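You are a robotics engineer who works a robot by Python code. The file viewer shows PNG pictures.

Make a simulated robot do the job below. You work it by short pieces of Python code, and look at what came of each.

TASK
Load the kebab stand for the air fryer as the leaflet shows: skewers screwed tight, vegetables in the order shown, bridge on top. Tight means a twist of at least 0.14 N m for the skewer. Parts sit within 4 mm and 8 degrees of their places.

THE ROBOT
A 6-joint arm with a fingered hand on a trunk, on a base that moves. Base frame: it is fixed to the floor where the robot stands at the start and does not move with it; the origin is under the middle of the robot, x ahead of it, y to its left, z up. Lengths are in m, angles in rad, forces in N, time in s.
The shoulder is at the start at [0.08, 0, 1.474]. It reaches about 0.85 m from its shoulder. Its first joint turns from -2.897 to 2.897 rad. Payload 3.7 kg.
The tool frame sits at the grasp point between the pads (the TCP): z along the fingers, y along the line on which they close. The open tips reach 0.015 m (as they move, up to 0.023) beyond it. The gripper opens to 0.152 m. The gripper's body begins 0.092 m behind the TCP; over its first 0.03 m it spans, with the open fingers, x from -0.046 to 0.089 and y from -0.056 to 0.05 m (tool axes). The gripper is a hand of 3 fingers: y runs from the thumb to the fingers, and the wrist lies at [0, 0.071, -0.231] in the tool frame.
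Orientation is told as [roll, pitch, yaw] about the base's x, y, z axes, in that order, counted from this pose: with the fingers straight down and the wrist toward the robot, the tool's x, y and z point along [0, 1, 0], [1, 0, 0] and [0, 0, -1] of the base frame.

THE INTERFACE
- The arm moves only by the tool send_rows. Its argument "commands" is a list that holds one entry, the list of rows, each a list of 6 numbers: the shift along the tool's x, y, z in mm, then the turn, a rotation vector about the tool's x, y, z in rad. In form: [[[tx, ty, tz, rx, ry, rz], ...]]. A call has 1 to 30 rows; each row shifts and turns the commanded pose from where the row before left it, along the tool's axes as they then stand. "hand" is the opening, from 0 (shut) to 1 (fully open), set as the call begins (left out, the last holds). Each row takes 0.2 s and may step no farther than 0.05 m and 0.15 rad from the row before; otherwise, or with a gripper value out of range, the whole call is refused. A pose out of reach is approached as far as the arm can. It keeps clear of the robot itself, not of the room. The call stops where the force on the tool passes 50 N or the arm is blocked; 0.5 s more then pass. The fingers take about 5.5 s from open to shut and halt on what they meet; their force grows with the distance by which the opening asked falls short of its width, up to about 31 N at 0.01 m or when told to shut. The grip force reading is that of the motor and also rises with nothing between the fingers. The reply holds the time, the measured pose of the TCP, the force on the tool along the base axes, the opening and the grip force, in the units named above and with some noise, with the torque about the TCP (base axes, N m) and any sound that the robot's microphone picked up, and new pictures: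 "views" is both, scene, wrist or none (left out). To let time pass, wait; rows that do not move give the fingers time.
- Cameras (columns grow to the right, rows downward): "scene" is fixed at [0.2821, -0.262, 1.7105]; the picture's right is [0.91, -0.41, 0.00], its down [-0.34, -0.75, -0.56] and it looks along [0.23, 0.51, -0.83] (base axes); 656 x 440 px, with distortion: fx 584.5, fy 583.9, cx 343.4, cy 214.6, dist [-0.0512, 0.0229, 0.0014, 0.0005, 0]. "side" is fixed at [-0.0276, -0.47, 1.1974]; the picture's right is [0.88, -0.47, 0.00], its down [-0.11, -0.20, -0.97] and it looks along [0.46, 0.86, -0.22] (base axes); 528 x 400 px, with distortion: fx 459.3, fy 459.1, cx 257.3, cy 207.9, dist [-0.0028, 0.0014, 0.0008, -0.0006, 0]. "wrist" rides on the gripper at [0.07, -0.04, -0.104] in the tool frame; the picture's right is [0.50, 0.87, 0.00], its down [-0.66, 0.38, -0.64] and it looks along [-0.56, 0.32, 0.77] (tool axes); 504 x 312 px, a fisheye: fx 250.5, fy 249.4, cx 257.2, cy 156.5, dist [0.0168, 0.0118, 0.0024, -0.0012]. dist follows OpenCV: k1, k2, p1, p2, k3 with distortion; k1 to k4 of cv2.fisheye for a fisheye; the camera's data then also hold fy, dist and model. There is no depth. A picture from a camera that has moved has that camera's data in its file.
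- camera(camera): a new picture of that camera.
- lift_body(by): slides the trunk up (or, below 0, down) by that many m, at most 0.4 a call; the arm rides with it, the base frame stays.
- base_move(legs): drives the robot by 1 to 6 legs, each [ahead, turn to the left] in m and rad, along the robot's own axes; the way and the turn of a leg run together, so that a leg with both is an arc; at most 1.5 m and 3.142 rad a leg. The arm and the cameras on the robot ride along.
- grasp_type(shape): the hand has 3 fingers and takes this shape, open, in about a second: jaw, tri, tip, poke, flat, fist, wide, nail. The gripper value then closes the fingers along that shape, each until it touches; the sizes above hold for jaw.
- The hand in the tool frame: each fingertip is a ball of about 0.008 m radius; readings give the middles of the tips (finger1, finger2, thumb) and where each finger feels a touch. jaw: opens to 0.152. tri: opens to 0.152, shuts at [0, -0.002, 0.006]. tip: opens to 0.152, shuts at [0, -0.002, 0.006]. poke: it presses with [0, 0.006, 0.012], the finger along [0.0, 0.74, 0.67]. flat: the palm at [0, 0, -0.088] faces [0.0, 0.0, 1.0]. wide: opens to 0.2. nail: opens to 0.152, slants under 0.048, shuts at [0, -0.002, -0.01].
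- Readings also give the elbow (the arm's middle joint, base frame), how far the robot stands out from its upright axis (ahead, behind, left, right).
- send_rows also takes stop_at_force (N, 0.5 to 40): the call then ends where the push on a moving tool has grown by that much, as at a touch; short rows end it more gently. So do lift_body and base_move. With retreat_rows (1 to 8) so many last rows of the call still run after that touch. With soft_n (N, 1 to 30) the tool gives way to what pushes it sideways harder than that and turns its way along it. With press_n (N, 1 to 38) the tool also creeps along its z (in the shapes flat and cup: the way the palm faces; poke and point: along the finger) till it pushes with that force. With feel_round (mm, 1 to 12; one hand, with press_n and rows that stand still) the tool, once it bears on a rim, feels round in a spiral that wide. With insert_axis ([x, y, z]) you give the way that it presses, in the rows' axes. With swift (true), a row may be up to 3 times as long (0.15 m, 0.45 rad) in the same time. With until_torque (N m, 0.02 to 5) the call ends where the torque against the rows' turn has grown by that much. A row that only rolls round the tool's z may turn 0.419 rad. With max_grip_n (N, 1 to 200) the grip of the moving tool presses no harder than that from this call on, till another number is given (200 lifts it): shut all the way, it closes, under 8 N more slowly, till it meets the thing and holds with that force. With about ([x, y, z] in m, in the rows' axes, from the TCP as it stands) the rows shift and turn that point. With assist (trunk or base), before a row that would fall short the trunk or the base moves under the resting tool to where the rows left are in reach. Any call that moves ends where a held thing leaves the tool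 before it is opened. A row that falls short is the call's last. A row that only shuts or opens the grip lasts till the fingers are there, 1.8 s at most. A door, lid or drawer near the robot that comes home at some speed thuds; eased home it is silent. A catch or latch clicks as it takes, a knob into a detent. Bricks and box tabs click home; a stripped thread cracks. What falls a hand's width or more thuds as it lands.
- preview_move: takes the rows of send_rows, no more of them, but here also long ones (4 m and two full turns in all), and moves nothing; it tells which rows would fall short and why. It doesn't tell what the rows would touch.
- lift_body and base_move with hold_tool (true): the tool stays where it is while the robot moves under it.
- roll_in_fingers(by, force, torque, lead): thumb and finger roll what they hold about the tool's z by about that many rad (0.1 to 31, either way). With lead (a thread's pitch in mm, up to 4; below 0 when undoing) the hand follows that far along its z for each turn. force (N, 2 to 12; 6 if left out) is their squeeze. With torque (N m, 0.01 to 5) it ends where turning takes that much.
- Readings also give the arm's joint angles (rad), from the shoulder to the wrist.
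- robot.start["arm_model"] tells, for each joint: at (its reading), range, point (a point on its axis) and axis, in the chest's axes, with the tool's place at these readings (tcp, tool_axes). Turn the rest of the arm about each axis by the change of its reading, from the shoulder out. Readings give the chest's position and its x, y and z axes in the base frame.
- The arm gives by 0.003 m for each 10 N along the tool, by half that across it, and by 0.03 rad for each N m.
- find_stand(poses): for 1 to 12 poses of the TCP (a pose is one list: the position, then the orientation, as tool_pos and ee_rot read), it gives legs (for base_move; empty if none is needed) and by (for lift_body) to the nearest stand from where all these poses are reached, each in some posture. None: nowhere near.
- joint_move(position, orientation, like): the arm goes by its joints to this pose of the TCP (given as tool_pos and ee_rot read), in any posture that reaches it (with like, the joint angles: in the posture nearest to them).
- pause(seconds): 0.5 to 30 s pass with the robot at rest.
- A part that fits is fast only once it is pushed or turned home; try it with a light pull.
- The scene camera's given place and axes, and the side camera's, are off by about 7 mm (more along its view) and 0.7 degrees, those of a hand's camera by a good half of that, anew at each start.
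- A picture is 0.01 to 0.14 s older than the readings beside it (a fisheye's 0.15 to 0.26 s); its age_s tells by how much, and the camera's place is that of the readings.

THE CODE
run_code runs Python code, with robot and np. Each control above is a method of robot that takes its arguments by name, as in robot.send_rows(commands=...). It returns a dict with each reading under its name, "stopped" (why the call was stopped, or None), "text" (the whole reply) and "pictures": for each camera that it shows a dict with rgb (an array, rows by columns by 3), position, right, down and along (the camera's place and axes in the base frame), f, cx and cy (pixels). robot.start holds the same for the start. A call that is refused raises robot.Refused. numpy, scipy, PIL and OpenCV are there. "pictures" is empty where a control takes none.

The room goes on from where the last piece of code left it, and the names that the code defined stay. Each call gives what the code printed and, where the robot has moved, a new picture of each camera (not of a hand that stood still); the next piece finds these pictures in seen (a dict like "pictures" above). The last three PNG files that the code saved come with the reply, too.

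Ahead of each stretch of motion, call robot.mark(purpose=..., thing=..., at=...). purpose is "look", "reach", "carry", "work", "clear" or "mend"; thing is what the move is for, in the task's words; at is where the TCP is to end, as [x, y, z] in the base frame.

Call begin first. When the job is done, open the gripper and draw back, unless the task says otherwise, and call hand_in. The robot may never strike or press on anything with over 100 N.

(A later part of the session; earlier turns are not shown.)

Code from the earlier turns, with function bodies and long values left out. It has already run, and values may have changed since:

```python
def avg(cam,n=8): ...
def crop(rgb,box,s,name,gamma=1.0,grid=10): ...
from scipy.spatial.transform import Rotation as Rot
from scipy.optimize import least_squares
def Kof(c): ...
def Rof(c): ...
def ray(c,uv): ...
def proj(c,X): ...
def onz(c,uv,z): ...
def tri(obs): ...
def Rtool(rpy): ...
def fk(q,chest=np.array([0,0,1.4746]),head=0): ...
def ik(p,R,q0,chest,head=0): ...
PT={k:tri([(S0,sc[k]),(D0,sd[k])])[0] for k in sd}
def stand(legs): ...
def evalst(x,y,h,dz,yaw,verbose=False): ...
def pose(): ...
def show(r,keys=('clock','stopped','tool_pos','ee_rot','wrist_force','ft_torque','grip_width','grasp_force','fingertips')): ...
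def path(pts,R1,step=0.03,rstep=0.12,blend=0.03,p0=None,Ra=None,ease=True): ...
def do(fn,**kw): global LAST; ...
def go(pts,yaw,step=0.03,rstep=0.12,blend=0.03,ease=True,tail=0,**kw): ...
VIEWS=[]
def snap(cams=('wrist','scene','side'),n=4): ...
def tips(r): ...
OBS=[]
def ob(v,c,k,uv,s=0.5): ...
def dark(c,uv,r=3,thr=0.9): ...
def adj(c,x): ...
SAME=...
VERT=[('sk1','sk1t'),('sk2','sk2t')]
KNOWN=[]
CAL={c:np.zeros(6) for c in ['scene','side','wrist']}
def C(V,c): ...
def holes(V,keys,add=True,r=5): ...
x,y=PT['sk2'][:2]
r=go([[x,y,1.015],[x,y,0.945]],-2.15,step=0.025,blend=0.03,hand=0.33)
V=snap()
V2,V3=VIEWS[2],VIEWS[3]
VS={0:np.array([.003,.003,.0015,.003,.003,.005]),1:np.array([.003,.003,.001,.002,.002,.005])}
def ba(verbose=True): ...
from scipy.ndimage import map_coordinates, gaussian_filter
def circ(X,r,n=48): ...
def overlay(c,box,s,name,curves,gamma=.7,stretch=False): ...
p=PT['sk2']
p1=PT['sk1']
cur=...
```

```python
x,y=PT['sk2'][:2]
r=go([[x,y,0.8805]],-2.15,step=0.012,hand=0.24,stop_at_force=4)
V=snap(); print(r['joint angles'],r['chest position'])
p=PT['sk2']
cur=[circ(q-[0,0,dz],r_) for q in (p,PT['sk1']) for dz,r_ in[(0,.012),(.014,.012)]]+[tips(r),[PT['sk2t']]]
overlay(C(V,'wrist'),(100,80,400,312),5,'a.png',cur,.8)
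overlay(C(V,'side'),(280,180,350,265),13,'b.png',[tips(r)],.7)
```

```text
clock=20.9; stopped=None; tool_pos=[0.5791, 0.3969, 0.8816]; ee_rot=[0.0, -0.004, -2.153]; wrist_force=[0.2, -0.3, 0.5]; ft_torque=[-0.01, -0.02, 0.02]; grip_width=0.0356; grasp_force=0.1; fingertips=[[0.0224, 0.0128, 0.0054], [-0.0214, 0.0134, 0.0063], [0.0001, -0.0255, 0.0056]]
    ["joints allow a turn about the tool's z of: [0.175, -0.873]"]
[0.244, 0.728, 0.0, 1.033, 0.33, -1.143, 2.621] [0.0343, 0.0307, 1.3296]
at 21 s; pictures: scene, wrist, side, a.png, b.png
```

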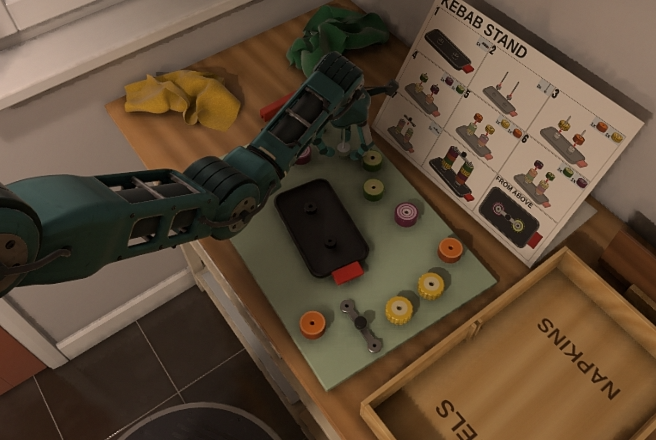

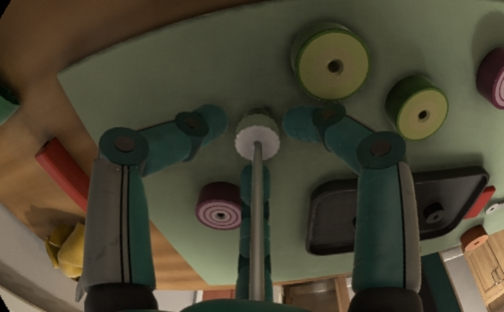

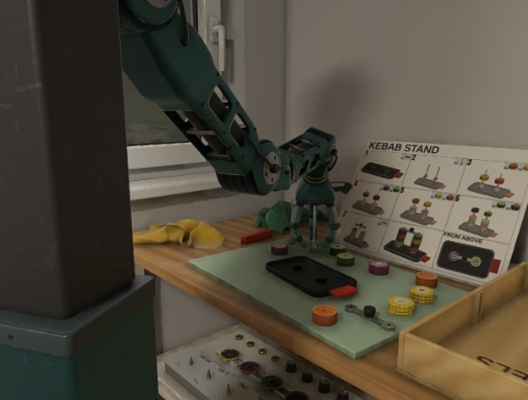

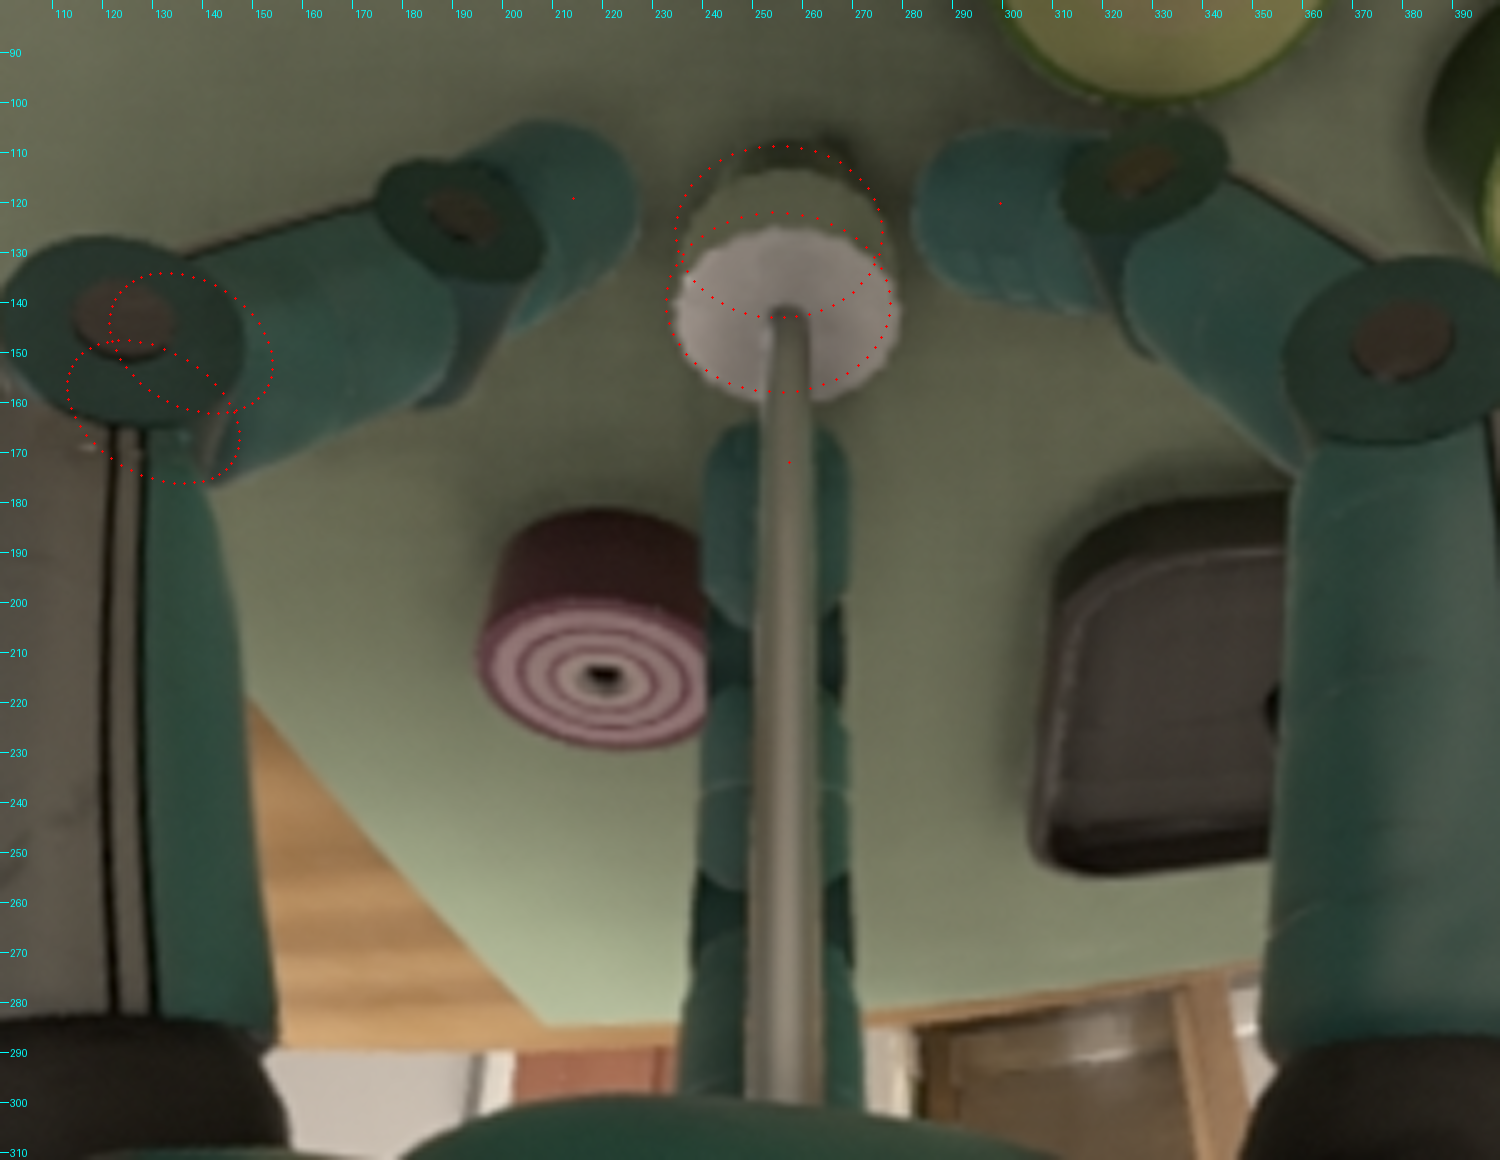

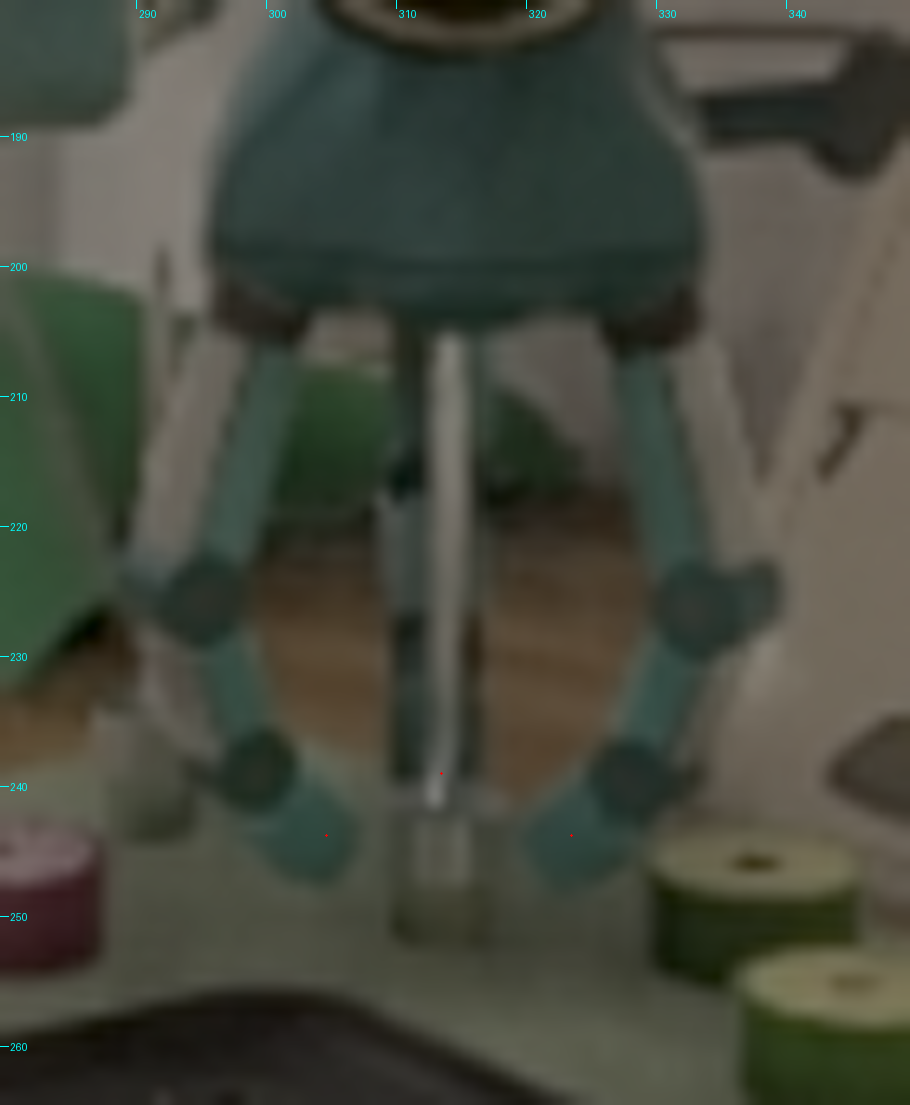

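```python
def fitcirc(c,X,r,sign=0,arc=None,fitr=True,chan=None,w=3.0,R=np.eye(3),it=3):
    img=c['rgbf']; g=[gaussian_filter(img[:,:,i],.6) for i in range(3)]
    a=np.linspace(0,2*np.pi,90,endpoint=False)
    if arc is not None: a=a[[any(((t-l)%360)<((h-l)%360) for l,h in arc) for t in np.degrees(a)]]
    U=np.c_[np.cos(a),np.sin(a),0*a]@R.T; X=np.array(X,float)
    for k in range(it):
        p=proj(c,X+r*U); n=proj(c,X+(r+1e-4)*U)-p; n/=np.linalg.norm(n,axis=1)[:,None]
        t=np.arange(-w,w+.01,.1); Q=p[:,None]+t[None,:,None]*n[:,None]
        I=np.stack([map_coordinates(gi,[Q[...,1],Q[...,0]],order=3,mode='nearest') for gi in g],-1); D=np.gradient(I,axis=1)
        S=np.linalg.norm(D,axis=2) if sign==0 else sign*(D@np.array(chan if chan is not None else [1,1,1.]))
        E=p+t[S.argmax(1)][:,None]*n
        def f(x): return ((proj(c,X+R@[x[0],x[1],0]+(r+x[2]*fitr)*U)-E)*n).sum(1)
        s=least_squares(f,np.zeros(3),x_scale=1e-3,loss='cauchy',f_scale=.4); X=X+R@[s.x[0],s.x[1],0]; r+=s.x[2]*fitr; w=max(1.5,w*.6)
    return X,r,np.median(np.abs(s.fun))
OBS[:]=[o for o in OBS if not(o[0]==3 and o[2] in('sk2','bossF'))]
for vi in (3,4):
    c=C(VIEWS[vi],'wrist'); X,rr,e=fitcirc(c,PT['sk2'],.012,-1,chan=[1,-1,1],w=4); print(X,rr,e); ob(vi,'wrist','sk2',proj(c,X),.3)
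    for k in ['zuA','zuB']:
        X,rr,e=fitcirc(c,PT[k],.0183,-1,chan=[1,0,1],w=4); print(k,X,rr,e)
        OBS[:]=[o for o in OBS if not(o[0]==vi and o[2]==k)]; ob(vi,'wrist',k,proj(c,X),.3)
ob(4,'wrist','onA',(220,215.5),.6); ob(4,'wrist','matB',(58,74),1); ob(4,'wrist','matL',(208.5,284.5),1)
ba()
```

```text
[0.5792 0.3975 0.8784] 0.012180049844683944 0.09962129406670797
zuA [0.6202 0.3576 0.871 ] 0.017844056394205433 0.09807223882932978
zuB [0.5926 0.2952 0.8708] 0.017861891098522088 0.09684359322106752
[0.5778 0.3966 0.8784] 0.012076920397257817 0.16815720242600218
zuA [0.6182 0.357  0.871 ] 0.017669413772740776 0.09316461314219493
zuB [0.5906 0.2949 0.8708] 0.017681907284751084 0.09375351575598614
   resid 1 wrist 1 [ 0.1628 -3.0412]
cost 41.699423943569904 150
scene [-0.0024  0.0017 -0.0094  0.0019  0.004   0.0004] [0.003  0.0029 0.0035 0.0029 0.0029 0.0028]
side [-0.0036 -0.0012  0.0047  0.0021 -0.0062  0.0023] [0.0029 0.0019 0.0035 0.0018 0.0027 0.0021]
wrist [ 0.0006  0.0009 -0.0026 -0.0022  0.004  -0.0117] [0.0005 0.0005 0.0006 0.0021 0.0025 0.0024]
0 [ 0.0017  0.0015  0.0002  0.0006 -0.0001  0.002 ]
1 [-0.0004  0.0017 -0.0016  0.0017  0.0015 -0.0006]
2 [-0.0001 -0.0003 -0.0005  0.0005  0.0003 -0.0001]
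3 [-0.0008 -0.0002  0.0002 -0.0022 -0.0004 -0.0002]
4 [ 0.0011  0.0004  0.0006  0.0008 -0.0004  0.001 ]
bossF [0.471  0.3024 0.8684] [0.0007 0.0007 0.0008]
bossN [0.4743 0.2226 0.8684] [0.0008 0.0008 0.0008]
br1 [0.4523 0.1045 0.8582] [0.001  0.0011 0.0009]
br2 [0.4634 0.0254 0.8582] [0.0011 0.0013 0.0009]
caA [0.3882 0.094  0.8707] [0.0011 0.0012 0.0008]
caB [0.6544 0.1248 0.8706] [0.0011 0.0011 0.0008]
coA [0.5236 0.061  0.8707] [0.001  0.0012 0.0008]
coB [0.5909 0.078  0.8708] [0.001  0.0012 0.0008]
matB [0.6254 0.5333 0.8505] [0.001  0.0013 0.0011]
matF [ 0.3705 -0.0069  0.8505] [0.0015 0.0016 0.001 ]
matL [0.2954 0.4838 0.8506] [0.0014 0.0013 0.001 ]
onA [0.5032 0.4297 0.8705] [0.0007 0.0006 0.0008]
onB [0.6202 0.221  0.8705] [0.0008 0.0009 0.0008]
sk1 [0.5668 0.4769 0.8782] [0.001  0.0012 0.001 ]
sk1t [0.5668 0.4769 0.9692] [0.001  0.0011 0.0009]
sk2 [0.5783 0.3971 0.8782] [0.0007 0.0005 0.0009]
sk2t [0.5786 0.3972 0.9692] [0.0008 0.0006 0.0008]
zuA [0.6192 0.3572 0.8707] [0.0006 0.0006 0.0008]
zuB [0.5914 0.2943 0.8705] [0.0007 0.0007 0.0008]
at 21 s; pictures: none, as the robot has not moved
```

```python
p,R=pose()
r=go([p+[-0.0015,-0.0002,-0.0032]],None,step=0.0012,ease=False,stop_at_force=2.5)
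if not r['stopped']:
    r=do(robot.send_rows,commands=[[[0]*6]],hand=0,max_grip_n=12)
V=snap()
overlay(C(V,'wrist'),(150,80,360,312),5,'a.png',[tips(r)],.8)
overlay(C(V,'side'),(280,180,350,265),13,'b.png',[tips(r)],.7)
```

```text
clock=21.8; stopped=None; tool_pos=[0.5781, 0.3985, 0.8776]; ee_rot=[0.0, -0.003, -2.153]; wrist_force=[-0.5, -1.1, -0.1]; ft_torque=[0.01, 0.03, 0.02]; grip_width=0.0356; grasp_force=0.0; fingertips=[[0.0224, 0.0128, 0.0054], [-0.0214, 0.0134, 0.0063], [0.0001, -0.0255, 0.0056]]
    ["joints allow a turn about the tool's z of: [0.175, -0.873]"]
clock=23.2; stopped=None; tool_pos=[0.5783, 0.3985, 0.8774]; ee_rot=[0.0, -0.003, -2.153]; wrist_force=[-0.4, -0.3, 0.1]; ft_torque=[-0.01, 0.03, -0.02]; grip_width=0.0202; grasp_force=8.3; fingertips=[[0.0172, 0.0101, 0.0057], [-0.0146, 0.0088, 0.0062], [-0.0001, -0.0183, 0.0056]]
    ['mean force: [0.26, 0.0, 0.4]', 'touch: [[0.0122, 0.0055, 0.0065], [-0.0095, 0.0053, 0.0059], [-0.0001, -0.0115, 0.0058]]', "joints allow a turn about the tool's z of: [0.175, -0.873]"]
at 23 s; pictures: scene, wrist, side, a.png, b.png
```

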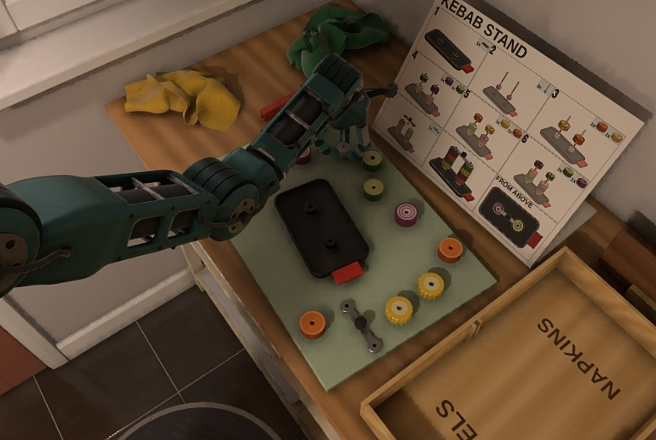

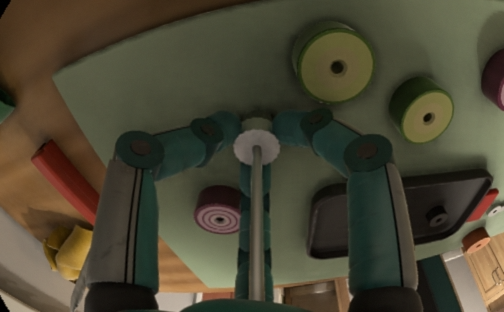

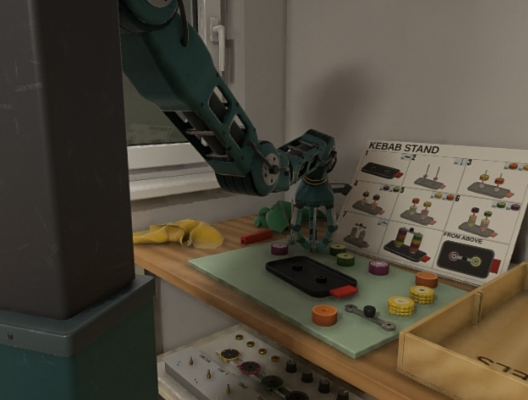

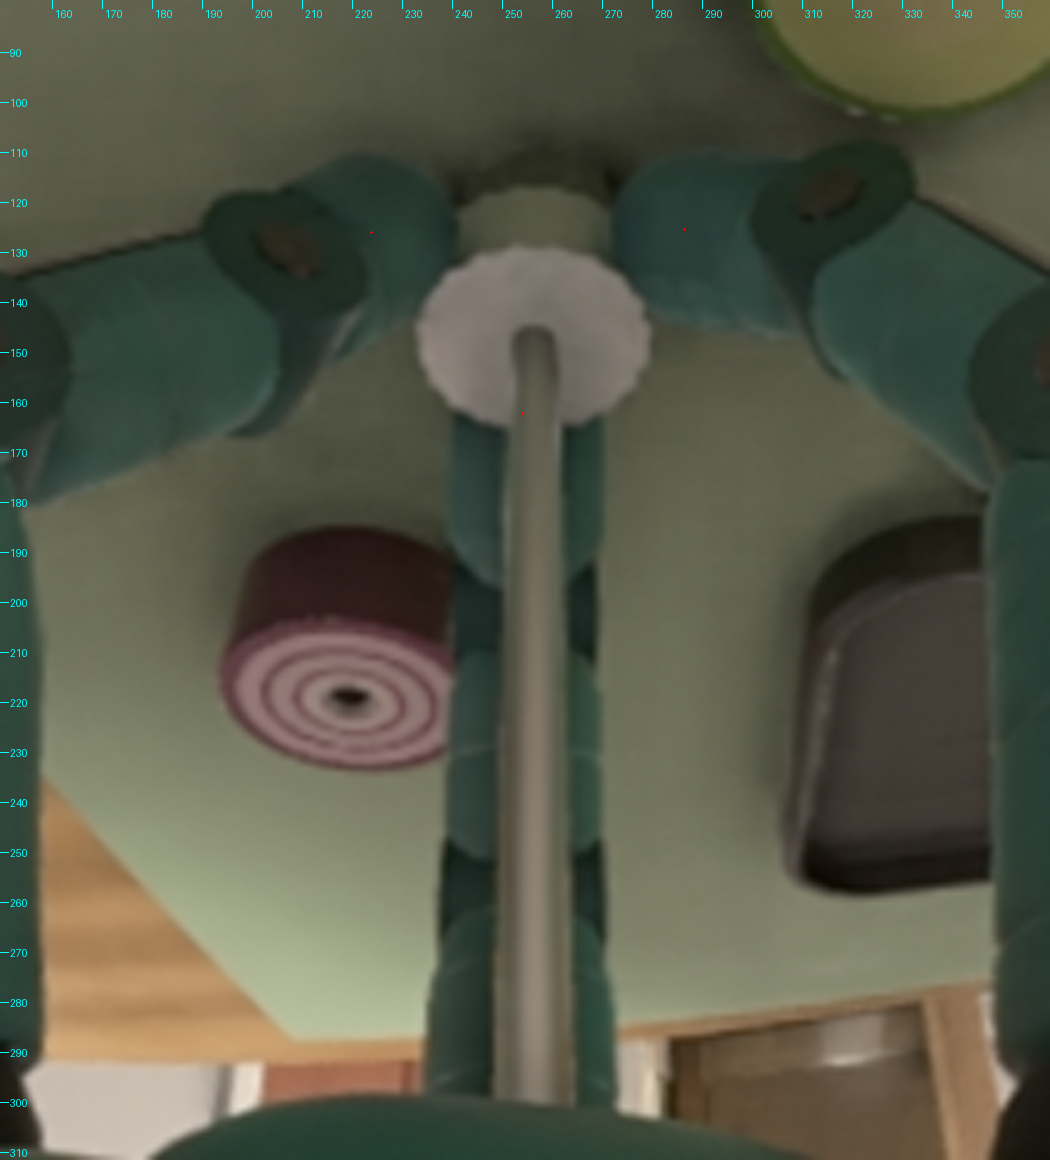

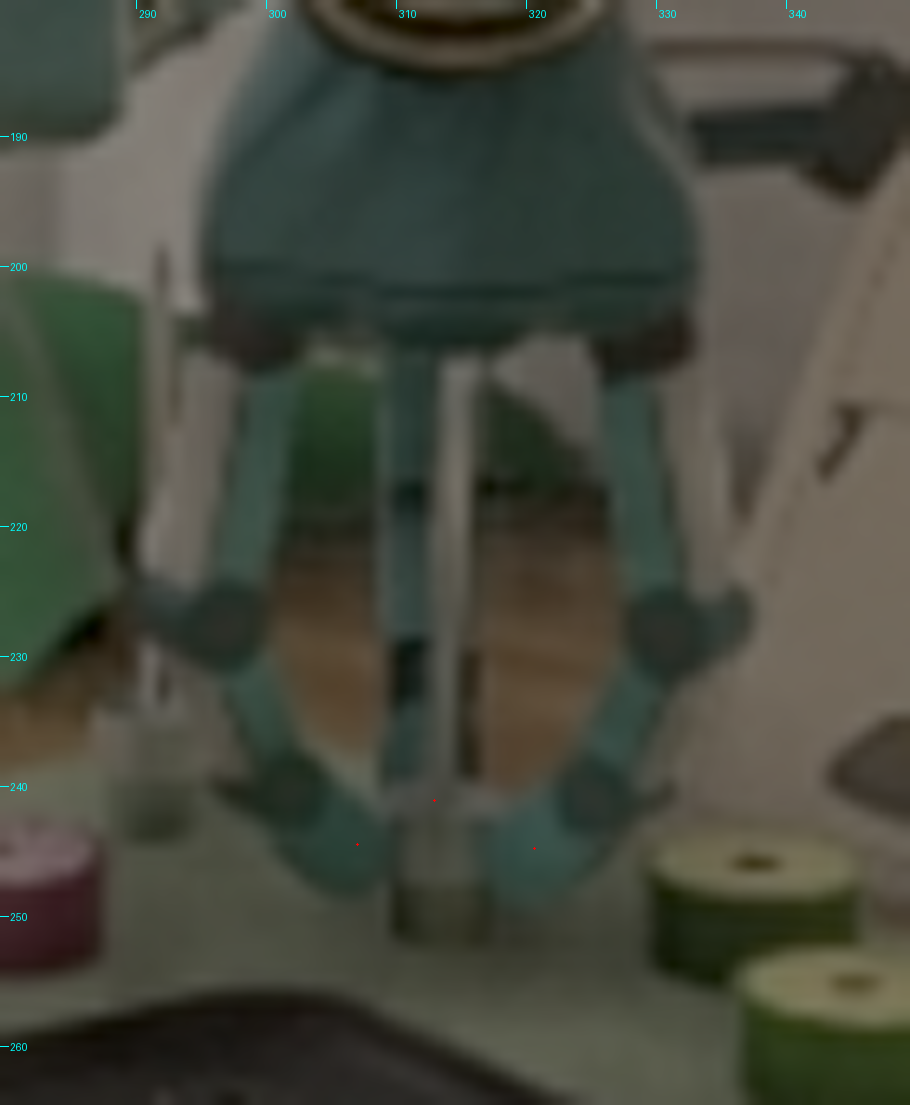

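```python
robot.mark(purpose='carry',thing='first skewer',at=[0.4743,0.2226,0.89])
p,R=pose()
r=go([p+[0,0,0.034]],None,step=0.008)
V=snap(n=8)
overlay(C(V,'wrist'),(150,60,360,260),5,'a.png',[tips(r)],.8)
overlay(C(V,'side'),(290,215,340,260),22,'b.png',[tips(r)],1,True)
```

```text
clock=25.0; stopped=None; tool_pos=[0.5779, 0.3982, 0.9108]; ee_rot=[0.001, -0.003, -2.153]; wrist_force=[0.1, 0.9, -1.1]; ft_torque=[0.03, -0.01, 0.0]; grip_width=0.0202; grasp_force=11.5; fingertips=[[0.016, 0.0088, 0.0062], [-0.0146, 0.0088, 0.0062], [-0.0001, -0.0183, 0.0056]]
    ['touch: [[0.0114, 0.0063, 0.0059], [-0.0102, 0.0044, 0.0062], [-0.0002, -0.0119, 0.0065]]', "joints allow a turn about the tool's z of: [0.175, -1.047]"]
at 25 s; pictures: scene, wrist, side, a.png, b.png
```

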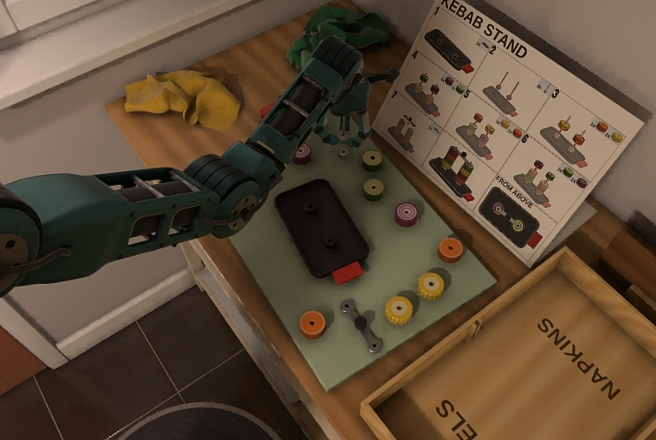

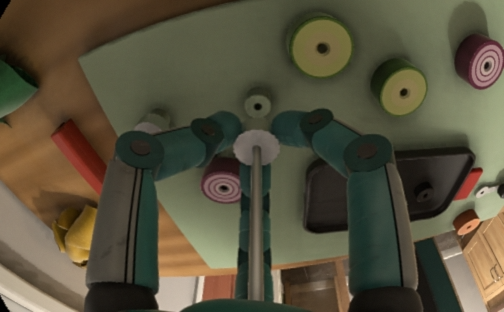

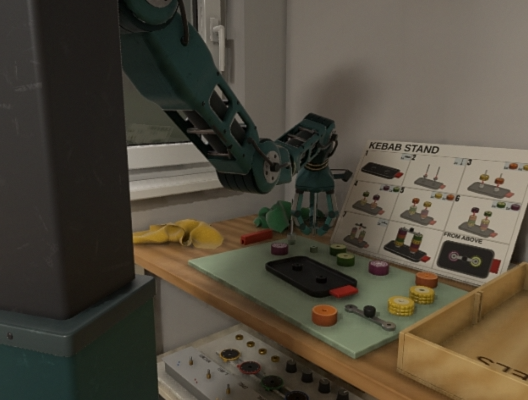

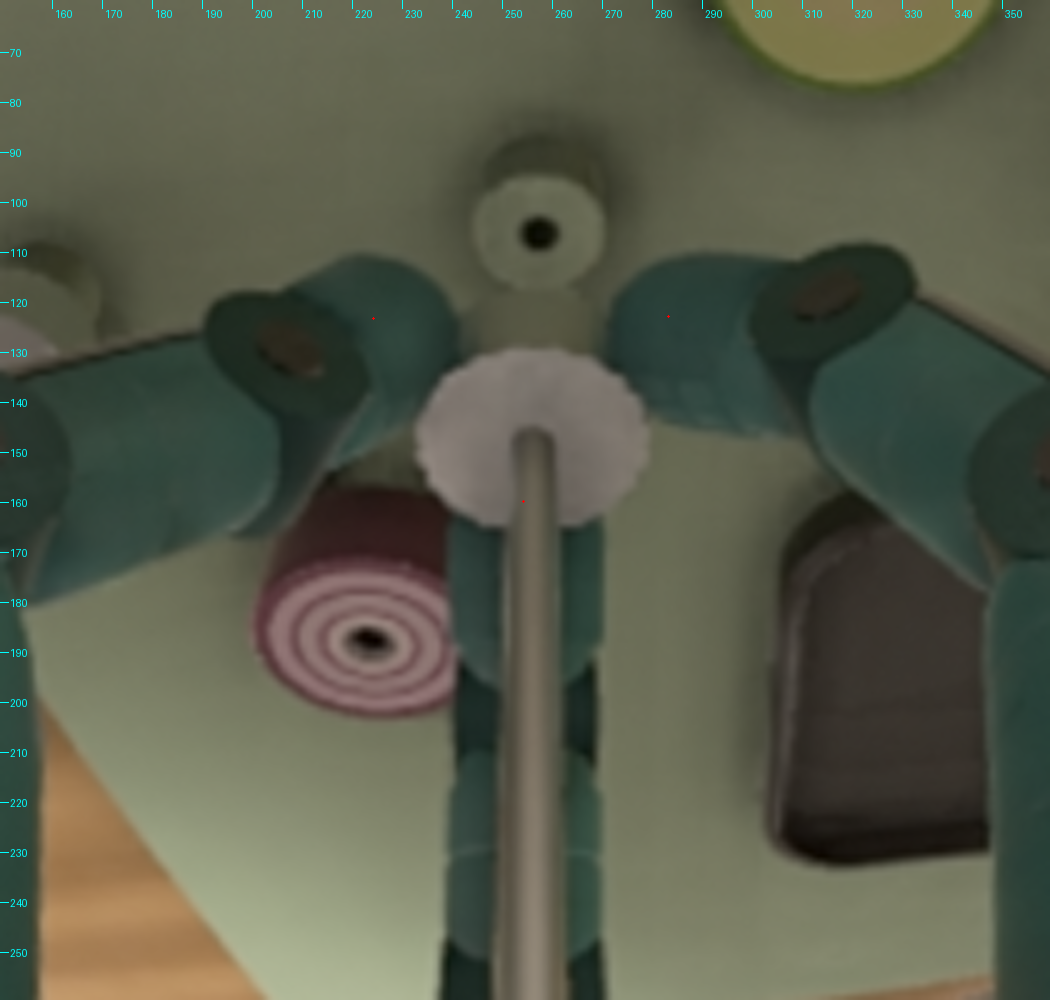

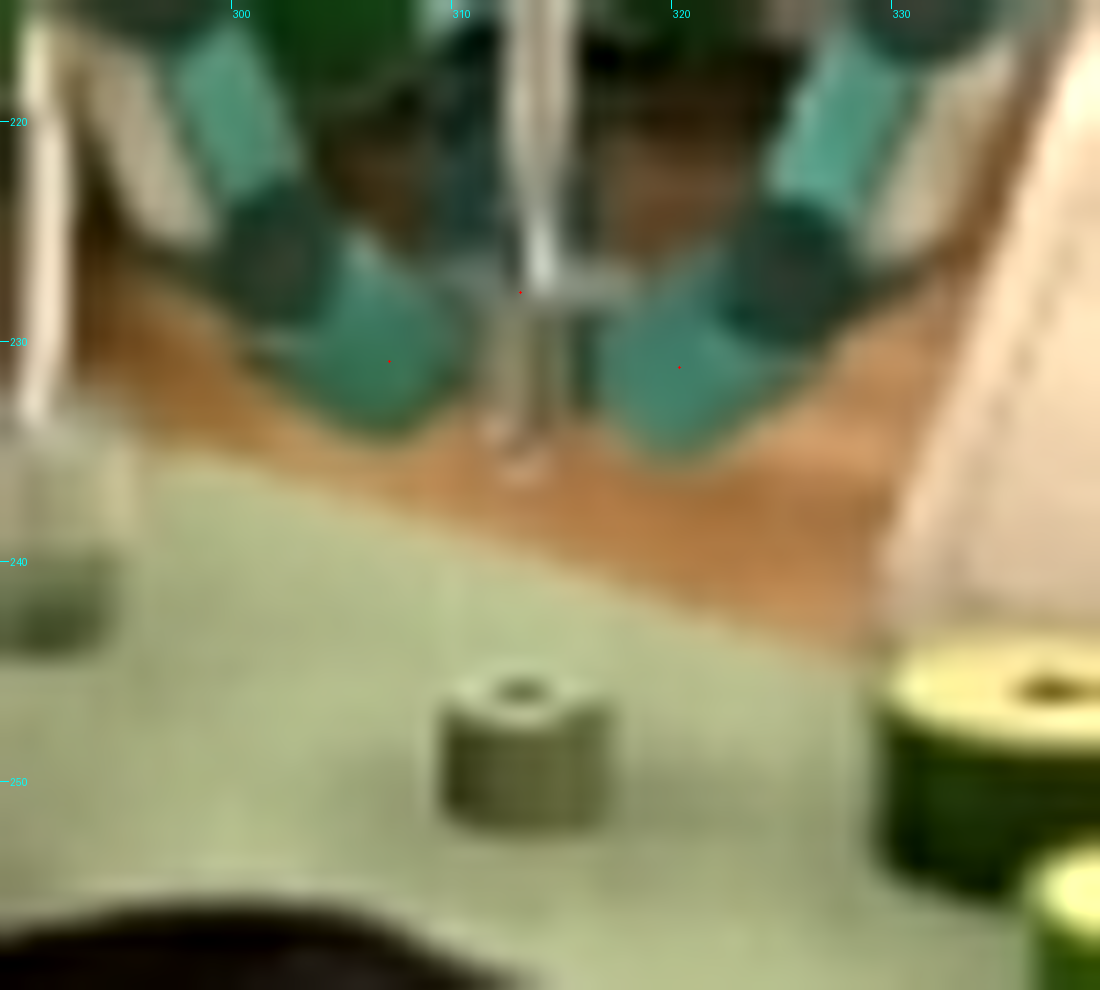

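```python
Vh=V
def intool(V,X): r=V['r']; return Rtool(r['ee_rot']).T@(np.array(X)-np.array(r['tool_pos']))
def fromtool(V,X): r=V['r']; return Rtool(r['ee_rot'])@np.array(X)+np.array(r['tool_pos'])
c=C(Vh,'wrist'); X,rr,e=fitcirc(c,onz(c,(257.3,105.5),0.866),.009,0,w=2); print('holder',X,rr,e,intool(Vh,X))
X,rr,e=fitcirc(c,onz(c,(256,147),0.9108),.012,-1,chan=[1,-1,1],w=3); print('collar',X,rr,e,intool(Vh,X))
x,y=PT['bossN'][:2]
r=go([[x,y,0.913]],-1.85,step=0.025)
print(r['joint angles'],r['elbow'])
V=snap(n=8); c=C(V,'wrist')
holes(V,['bossN','bossF'],add=False,r=8)
X,rr,e=fitcirc(c,onz(c,(256,147),r['tool_pos'][2]),.012,-1,chan=[1,-1,1],w=3); print('collar',X,rr,e,intool(V,X))
overlay(c,(190,60,330,190),8,'a.png',[circ(PT['bossN'],.0115),circ(X,.012)],.5)
overlay(C(V,'side'),(295,240,345,290),20,'b.png',[tips(r),[PT['bossN']]],.7,True)
```

```text
holder [0.5759 0.3965 0.866 ] 0.009018692608201357 0.18832804941773426 [-0.0008  0.0024  0.0448]
collar [0.5743 0.3971 0.9108] 0.01270636223280115 0.19718657215764743 [-0.0024  0.0029  0.    ]
clock=27.5; stopped=None; tool_pos=[0.4748, 0.2207, 0.9138]; ee_rot=[0.001, 0.001, -1.845]; wrist_force=[0.4, 0.1, -0.8]; ft_torque=[-0.02, 0.01, -0.02]; grip_width=0.0201; grasp_force=11.8; fingertips=[[0.016, 0.0088, 0.0062], [-0.0146, 0.0088, 0.0062], [-0.0001, -0.0183, 0.0056]]
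    ['touch: [[0.0115, 0.0058, 0.0062], [-0.0106, 0.0046, 0.0063], [0.0006, -0.0126, 0.006]]', "joints allow a turn about the tool's z of: [0.698, -0.349]"]
[0.574, 0.319, 0.0, 1.899, 0.637, -1.806, 2.314] [0.2267, 0.1102, 1.0139]
bossN [254.7473 103.3252] [1.9483 3.3149] [-2.1749 -1.9548  0.    ]
bossF [142.3756  84.6803] [2.7575 3.4376] [-2.3197 -2.1809  0.    ]
collar [0.4712 0.2204 0.9138] 0.01270479077688091 0.21206642896416927 [-0.0034  0.0013 -0.    ]
at 27 s; pictures: scene, wrist, side, a.png, b.png
```

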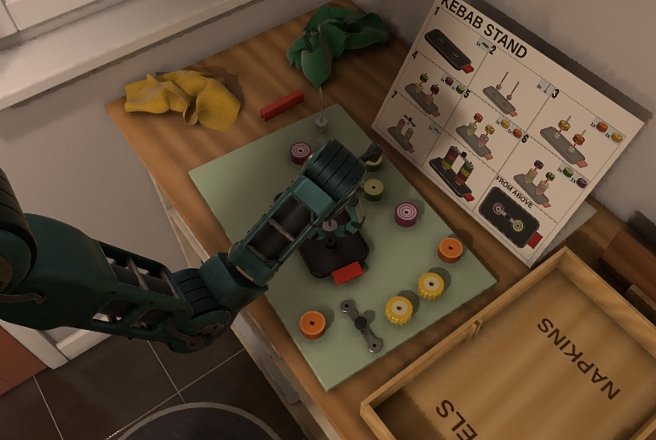

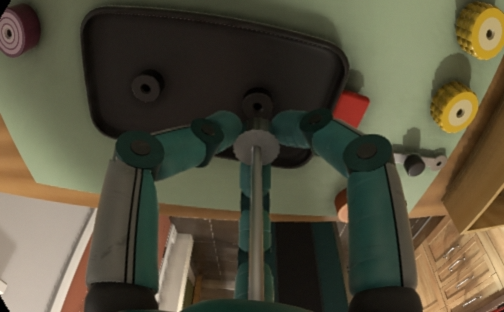

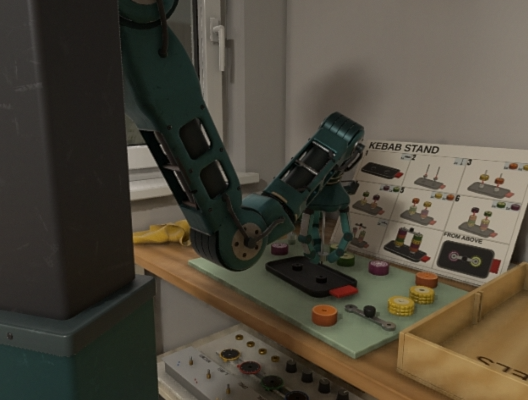

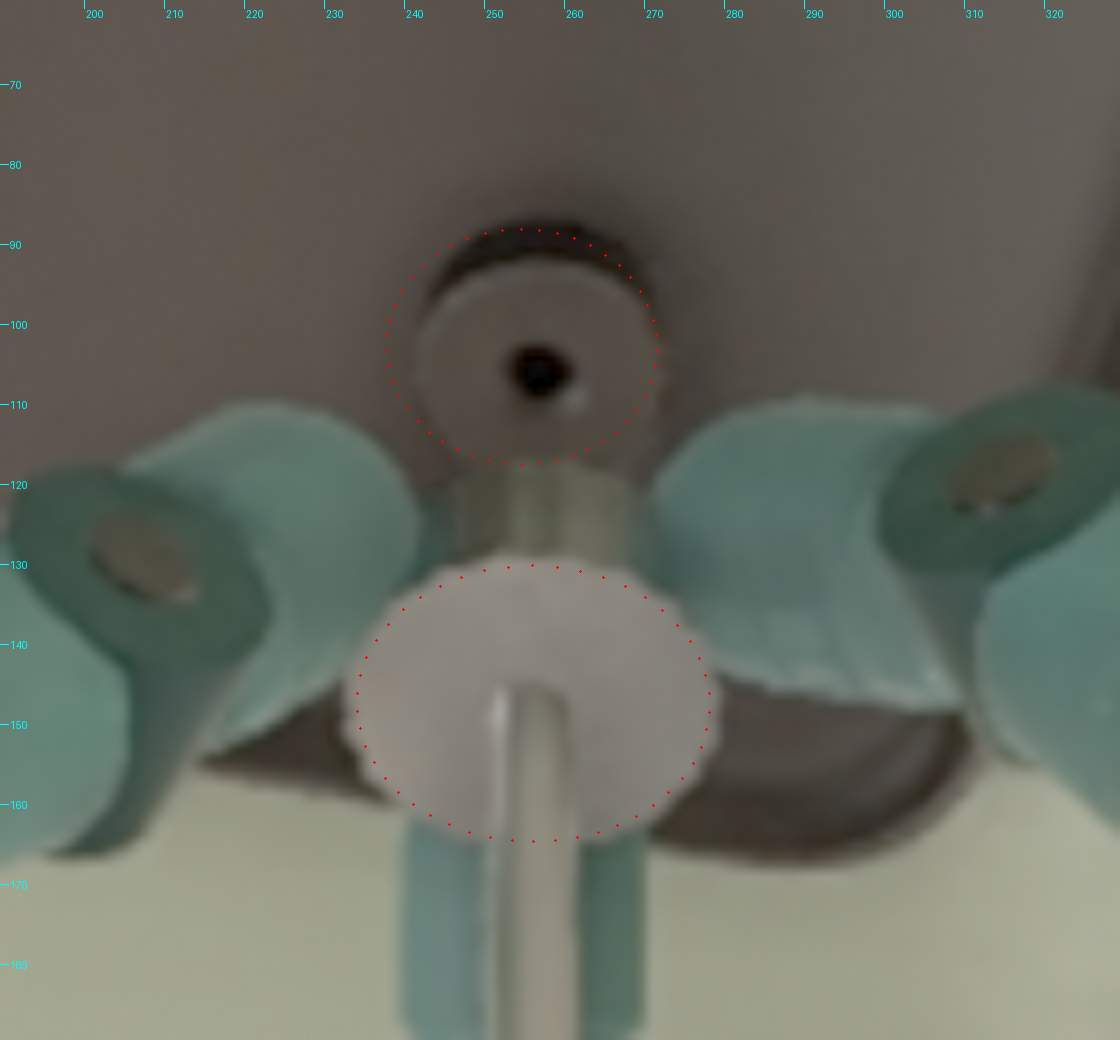

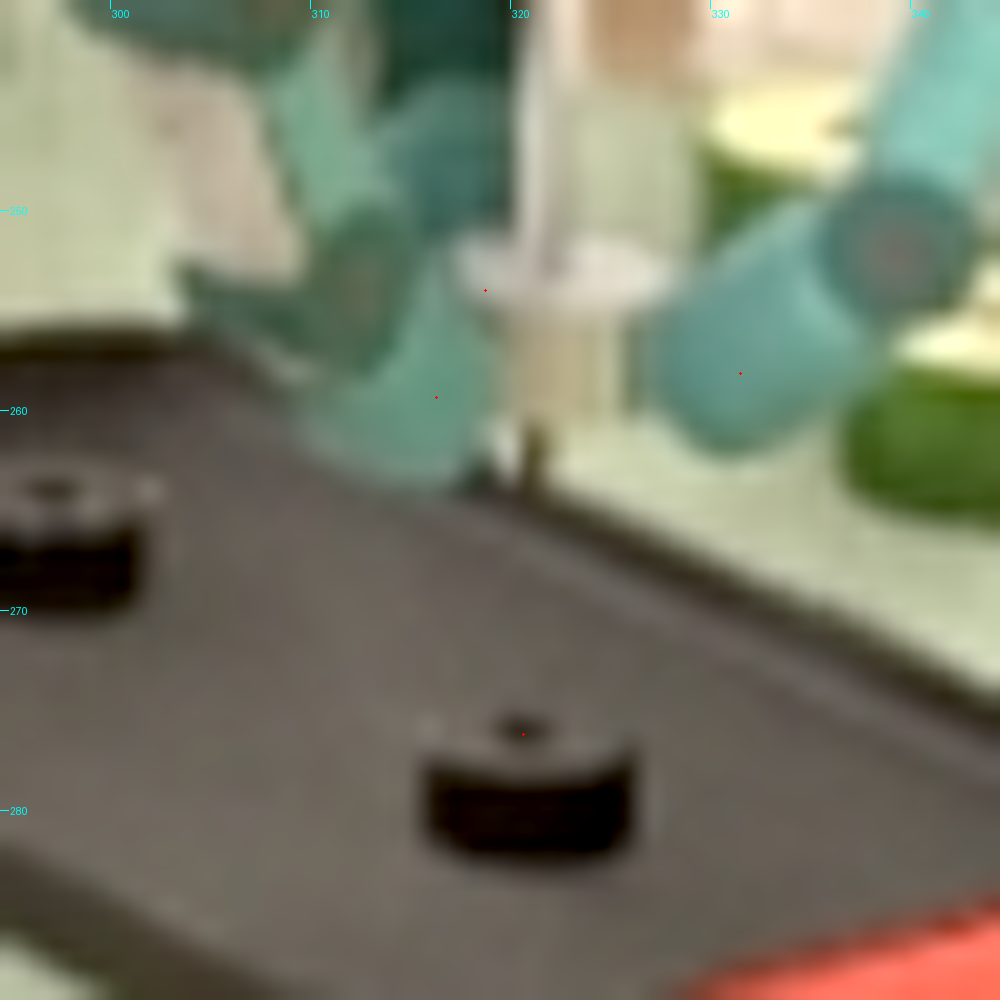

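```python
for i,v in enumerate(VIEWS):
    r=v['r']; Rt=Rtool(r['ee_rot']); c=v['wrist']
    M=Rt.T@Rof(c)
    if i==0: M0=M
    ch=np.array(r['chest position']); A=np.array(r['chest axes']).T
    pf,Rf,_=fk(r['joint angles'],np.zeros(3)); pf=A@pf+ch; Rf=A@Rf
    print(i,intool(v,c['position'])*1000,Rot.from_matrix(M@M0.T).as_rotvec()*1000,' world off',(c['position']-fromtool(v,[.07,-.0404,-.104]))*1000,'fk-read',(pf-r['tool_pos'])*1000)
```

```text
0 [  70.6833  -40.9624 -101.6476] [0. 0. 0.]  world off [-0.5685  0.6846 -2.3505] fk-read [0.9817 1.2397 0.1215]
1 [  70.454   -40.2332 -104.0321] [ 5.2431  3.7933 -3.3748]  world off [ 0.307  -0.3737  0.0334] fk-read [1.5834 0.5639 0.6512]
2 [  71.0936  -41.2577 -101.6407] [ 2.0741  1.0368 -1.3959]  world off [ 1.3827  0.1691 -2.3575] fk-read [ 2.2256 -0.4373  0.6896]
3 [  70.3994  -41.023  -103.7484] [ 3.0208 -0.7248 -4.1737]  world off [ 0.6755  0.3034 -0.2503] fk-read [ 1.2904 -0.6564  1.0066]
4 [  68.7427  -40.2962 -102.362 ] [ 4.5881  1.9579 -3.9707]  world off [-1.1109  0.5992 -1.6376] fk-read [2.7133 0.9273 0.9132]
5 [  70.3213  -39.999  -103.0205] [ 1.1201  1.3026 -5.845 ]  world off [ 0.0463 -0.5141 -0.9783] fk-read [ 1.8451 -1.1832  0.5696]
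6 [  69.5901  -39.4458 -104.0493] [ 2.6726 -0.7352 -6.5623]  world off [-0.867  -0.5714  0.0517] fk-read [ 2.3212 -0.5954  1.5042]
7 [  68.8149  -40.9351 -104.0904] [ 2.0633 -1.4407 -2.7837]  world off [-0.9961  0.836   0.0897] fk-read [1.4698 0.5349 2.1817]
at 27 s; pictures: none, as the robot has not moved
```

```python
CT=np.mean([intool(v,v['wrist']['position']) for v in VIEWS],0)
CR=Rot.from_matrix([Rtool(v['r']['ee_rot']).T@Rof(v['wrist']) for v in VIEWS]).mean().as_matrix()
def fuse(v):
    if 'p' in v: return
    r=v['r']; c=v['wrist']; Rt=Rot.from_matrix([Rtool(r['ee_rot']),Rof(c)@CR.T]).mean().as_matrix()
    v['R']=Rt; v['p']=(np.array(r['tool_pos'])+c['position']-Rt@CT)/2; v['dv']=np.zeros(6)
def TP(v,dv=None):
    fuse(v); dv=v['dv'] if dv is None else dv
    return v['p']+dv[:3],Rot.from_rotvec(dv[3:]).as_matrix()@v['R']
def C(v,c,cal=None,dv=None):
    cal=CAL if cal is None else cal; d=dict(v[c])
    if c=='wrist':
        p,R=TP(v,dv); d['position']=p+R@CT; d['right'],d['down'],d['along']=(R@CR).T
    return adj(d,cal[c])
def intool(v,X): p,R=TP(v); return R.T@(np.array(X)-p)
def fromtool(v,X): p,R=TP(v); return np.array(X)@R.T+p
ROBS=[]; RAD={'collar':.0122,'zu':.0178}
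def ba(verbose=True):
    names=sorted({o[2] for o in OBS if isinstance(o[2],str)}); vs=sorted({o[0] for o in OBS}); rn=list(RAD)
    def un(x):
        cal={c:x[6*i:6*i+6] for i,c in enumerate(CAL)}; dv={v:x[18+6*i:24+6*i] for i,v in enumerate(vs)}
        o=18+6*len(vs); return cal,dv,{k:x[o+3*i:o+3*i+3] for i,k in enumerate(names)},dict(zip(rn,x[-len(rn):]))
    G={}
    for o in OBS: G.setdefault((o[0],o[1]),[]).append(o)
    def f(x,rep=False):
        cal,dv,pt,rad=un(x); res=[]
        for (v,c),L in G.items():
            cam=C(VIEWS[v],c,cal,dv[v]); p,R=TP(VIEWS[v],dv[v]); T=np.array(VIEWS[v]['r']['fingertips'])@R.T+p
            W=lambda k:(R@pt[k]+p if k[0]=='T' else pt[k]) if isinstance(k,str) else T[k]
            e=np.atleast_2d(proj(cam,np.array([W(o[2]) for o in L])))-np.array([o[3] for o in L]); s=np.array([o[4] for o in L])[:,None]
            if rep:
                for o,ee,ss in zip(L,e,s):
                    if np.abs(ee/ss).max()>2: print('   resid',v,c,o[2],ee)
            res.append((e/s).ravel())
            if c=='wrist':
                for vv,k,rk,ratio in ROBS:
                    if vv==v: res.append([(rad[rk]/np.linalg.norm(W(k)-cam['position'])-ratio)*250/0.1])
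        for c in cal: res.append(cal[c]/(np.array([.005,.005,.008,.009,.009,.009])*(0.55 if c=='wrist' else 1)))
        for v in vs: res.append(dv[v]/VS.get(v,np.array([.0005]*3+[.0015]*3)))
        for g in SAME:
            z=np.array([pt[k][2] for k in g if k in pt]); res.append((z-z.mean())/.0003)
        for a,b in VERT: res.append((pt[a]-pt[b])[:2]/.0004)
        for k,X,s in KNOWN: res.append((pt[k]-X)/s)
        res.append([(np.linalg.norm(pt['bossF']-pt['bossN'])-.08)/.0002])
        return np.concatenate(res)
    x0=np.r_[np.concatenate(list(CAL.values())),np.zeros(6*len(vs)),np.concatenate([PT[k] for k in names]),list(RAD.values())]
    s=least_squares(f,x0,x_scale=0.003,loss='soft_l1',f_scale=2,max_nfev=10); cal,dv,pt,rad=un(s.x); f(s.x,True)
    sdv=un(np.sqrt(np.diag(np.linalg.inv(s.jac.T@s.jac))))
    CAL.update(cal); PT.update(pt); RAD.update(rad); print('cost',s.cost,len(s.fun)-len(s.x),rad)
    for v in vs: VIEWS[v]['dv']=dv[v]
    if verbose:
        for c in cal: print(c,cal[c],sdv[0][c])
        for v in dv: print(v,dv[v],TP(VIEWS[v])[0])
        for k in pt: print(k,pt[k],sdv[2][k])
def rob(vi,k,rk,X,rr):
    c=C(VIEWS[vi],'wrist'); OBS[:]=[o for o in OBS if not(o[0]==vi and o[1]=='wrist' and o[2]==k)]
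    ob(vi,'wrist',k,proj(c,X),.3); ROBS.append((vi,k,rk,rr/np.linalg.norm(X-c['position'])))
for vi in (3,4,5,6):
    c=C(VIEWS[vi],'wrist')
    if vi<6: X,rr,e=fitcirc(c,PT['sk2'],.0122,-1,chan=[1,-1,1],w=4); rob(vi,'sk2','collar',X,rr)
    for k in ['zuA','zuB']:
        X,rr,e=fitcirc(c,PT[k],.0178,-1,chan=[1,0,1],w=4); print(vi,k,X,rr,e); rob(vi,k,'zu',X,rr)
PT['Tcol']=np.array([0,0,-.001]); PT['hold']=np.r_[PT['sk2'][:2],.866]
for vi in (5,6,7):
    c=C(VIEWS[vi],'wrist'); X,rr,e=fitcirc(c,onz(c,(256,147),TP(VIEWS[vi])[0][2]),.0125,-1,chan=[1,-1,1],w=3); rob(vi,'Tcol','collar',X,rr)
ob(6,'side','Tcol',(313.9,227.2),.4); ob(7,'side','Tcol',(322.5,253),.4)
ob(6,'side','hold',(313.2,245.9),.3); ob(6,'wrist','hold',(257.3,105.8),.4); VERT.append(('hold','sk2'))
ob(6,'scene','hold',dark(VIEWS[6]['scene'],proj(C(VIEWS[6],'scene'),PT['hold']),2.5),.4)
ob(6,'side',0,(320,231.8),.6); ob(6,'side',1,(307,231),.6); ob(7,'side',0,(331,258),.6); ob(7,'side',1,(315.3,259.5),.6)
ob(7,'wrist','bossN',(256.9,106.2),.5); ob(7,'wrist','bossF',dark(V['wrist'],(145.1,88.1),8),.6)
for k,uv in [('coA',(459,113)),('coB',(489,34))]: ob(7,'wrist',k,dark(V['wrist'],uv,6),.7)
ob(5,'wrist','onA',(219.5,219.5),.6); ob(6,'wrist','onA',(223.7,188),.6)
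KNOWN.append(('Tcol',np.array([0.0004,0,0]),np.array([.0005,.0005,.01])))
OBS[:]=[(o[0],o[1],o[2],o[3],2.5) if (o[1]=='wrist' and not isinstance(o[2],str)) else o for o in OBS]
ba()
print('hole - collar',PT['bossN']-fromtool(V,PT['Tcol']))
```

```text
3 zuA [0.6201 0.3574 0.8707] 0.01786298913218783 0.09618949294961282
3 zuB [0.5924 0.2949 0.8705] 0.017889742881420364 0.09852239247939631
4 zuA [0.6185 0.3564 0.8707] 0.01782938915151738 0.021514646530832814
4 zuB [0.5906 0.2937 0.8705] 0.017859984873117237 0.08045470597946036
5 zuA [0.619  0.3568 0.8707] 0.018028583704628277 0.09595039253516272
5 zuB [0.5908 0.2933 0.8705] 0.01806994729492496 0.0673014316654923
6 zuA [0.6183 0.3563 0.8707] 0.018091506442925724 0.014286315159570594
6 zuB [0.5901 0.2928 0.8705] 0.018149577810247605 0.0722800192092458
cost 54.05387700575828 208 {'collar': np.float64(0.012357722497012006), 'zu': np.float64(0.01801852234325523)}
scene [-0.0028  0.0029 -0.0134  0.0028  0.0047  0.0007] [0.0029 0.0028 0.0028 0.0028 0.0028 0.0025]
side [-0.0045 -0.0015  0.0013  0.0027 -0.0053  0.0012] [0.0025 0.0018 0.0028 0.0017 0.0024 0.002 ]
wrist [ 0.0005  0.001  -0.0041 -0.0012  0.0035 -0.0107] [0.0005 0.0005 0.0006 0.0019 0.0022 0.0021]
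0 [ 0.0007  0.0012  0.0012  0.0002 -0.0004  0.0008] [0.0217 0.48   1.0564]
1 [-0.0007  0.0011 -0.0008  0.0014  0.0009 -0.0001] [0.4985 0.3509 1.0412]
2 [-0.0002 -0.0006 -0.0005 -0.      0.0004 -0.0005] [0.4991 0.3502 1.0414]
3 [-0.0009 -0.0004  0.0012 -0.0016 -0.0001  0.0001] [0.5789 0.3954 0.9452]
4 [ 0.0007  0.0005  0.0009  0.0004 -0.0004  0.0008] [0.5793 0.3977 0.8821]
5 [-0.0002 -0.0004 -0.0005  0.0002  0.      0.    ] [0.578  0.3977 0.8768]
6 [ 0.0004  0.0001 -0.0007  0.0004 -0.0001 -0.    ] [0.5778 0.398  0.9106]
7 [ 0.0003  0.0008  0.0001  0.0004 -0.0001  0.0002] [0.4745 0.2219 0.9145]
Tcol [ 0.0008 -0.     -0.0027] [0.0004 0.0004 0.0006]
bossF [0.4708 0.3015 0.8691] [0.0005 0.0006 0.0007]
bossN [0.4742 0.2216 0.8691] [0.0006 0.0006 0.0007]
br1 [0.452  0.1031 0.8591] [0.0008 0.0009 0.0007]
br2 [0.4631 0.0238 0.8591] [0.0009 0.001  0.0007]
caA [0.3877 0.0926 0.8716] [0.0008 0.001  0.0007]
caB [0.6547 0.1234 0.8715] [0.0009 0.0009 0.0007]
coA [0.5234 0.0595 0.8716] [0.0008 0.0009 0.0007]
coB [0.591  0.0766 0.8717] [0.0008 0.0008 0.0007]
hold [0.5786 0.397  0.8666] [0.0005 0.0005 0.0008]
matB [0.6263 0.5338 0.8513] [0.0009 0.0012 0.0009]
matF [ 0.3698 -0.0085  0.8513] [0.0012 0.0013 0.0009]
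matL [0.295  0.484  0.8513] [0.0013 0.0012 0.0009]
onA [0.5033 0.4296 0.8714] [0.0006 0.0005 0.0006]
onB [0.6205 0.2199 0.8714] [0.0006 0.0007 0.0006]
sk1 [0.5671 0.4767 0.8791] [0.0009 0.0011 0.0008]
sk1t [0.5672 0.4767 0.9704] [0.0009 0.0011 0.0009]
sk2 [0.5786 0.397  0.8791] [0.0005 0.0005 0.0007]
sk2t [0.5788 0.397  0.9704] [0.0006 0.0005 0.0008]
zuA [0.6198 0.3566 0.8716] [0.0005 0.0005 0.0006]
zuB [0.5917 0.2934 0.8715] [0.0005 0.0005 0.0006]
hole - collar [-0.001  -0.0001 -0.0481]
at 27 s; pictures: none, as the robot has not moved
```

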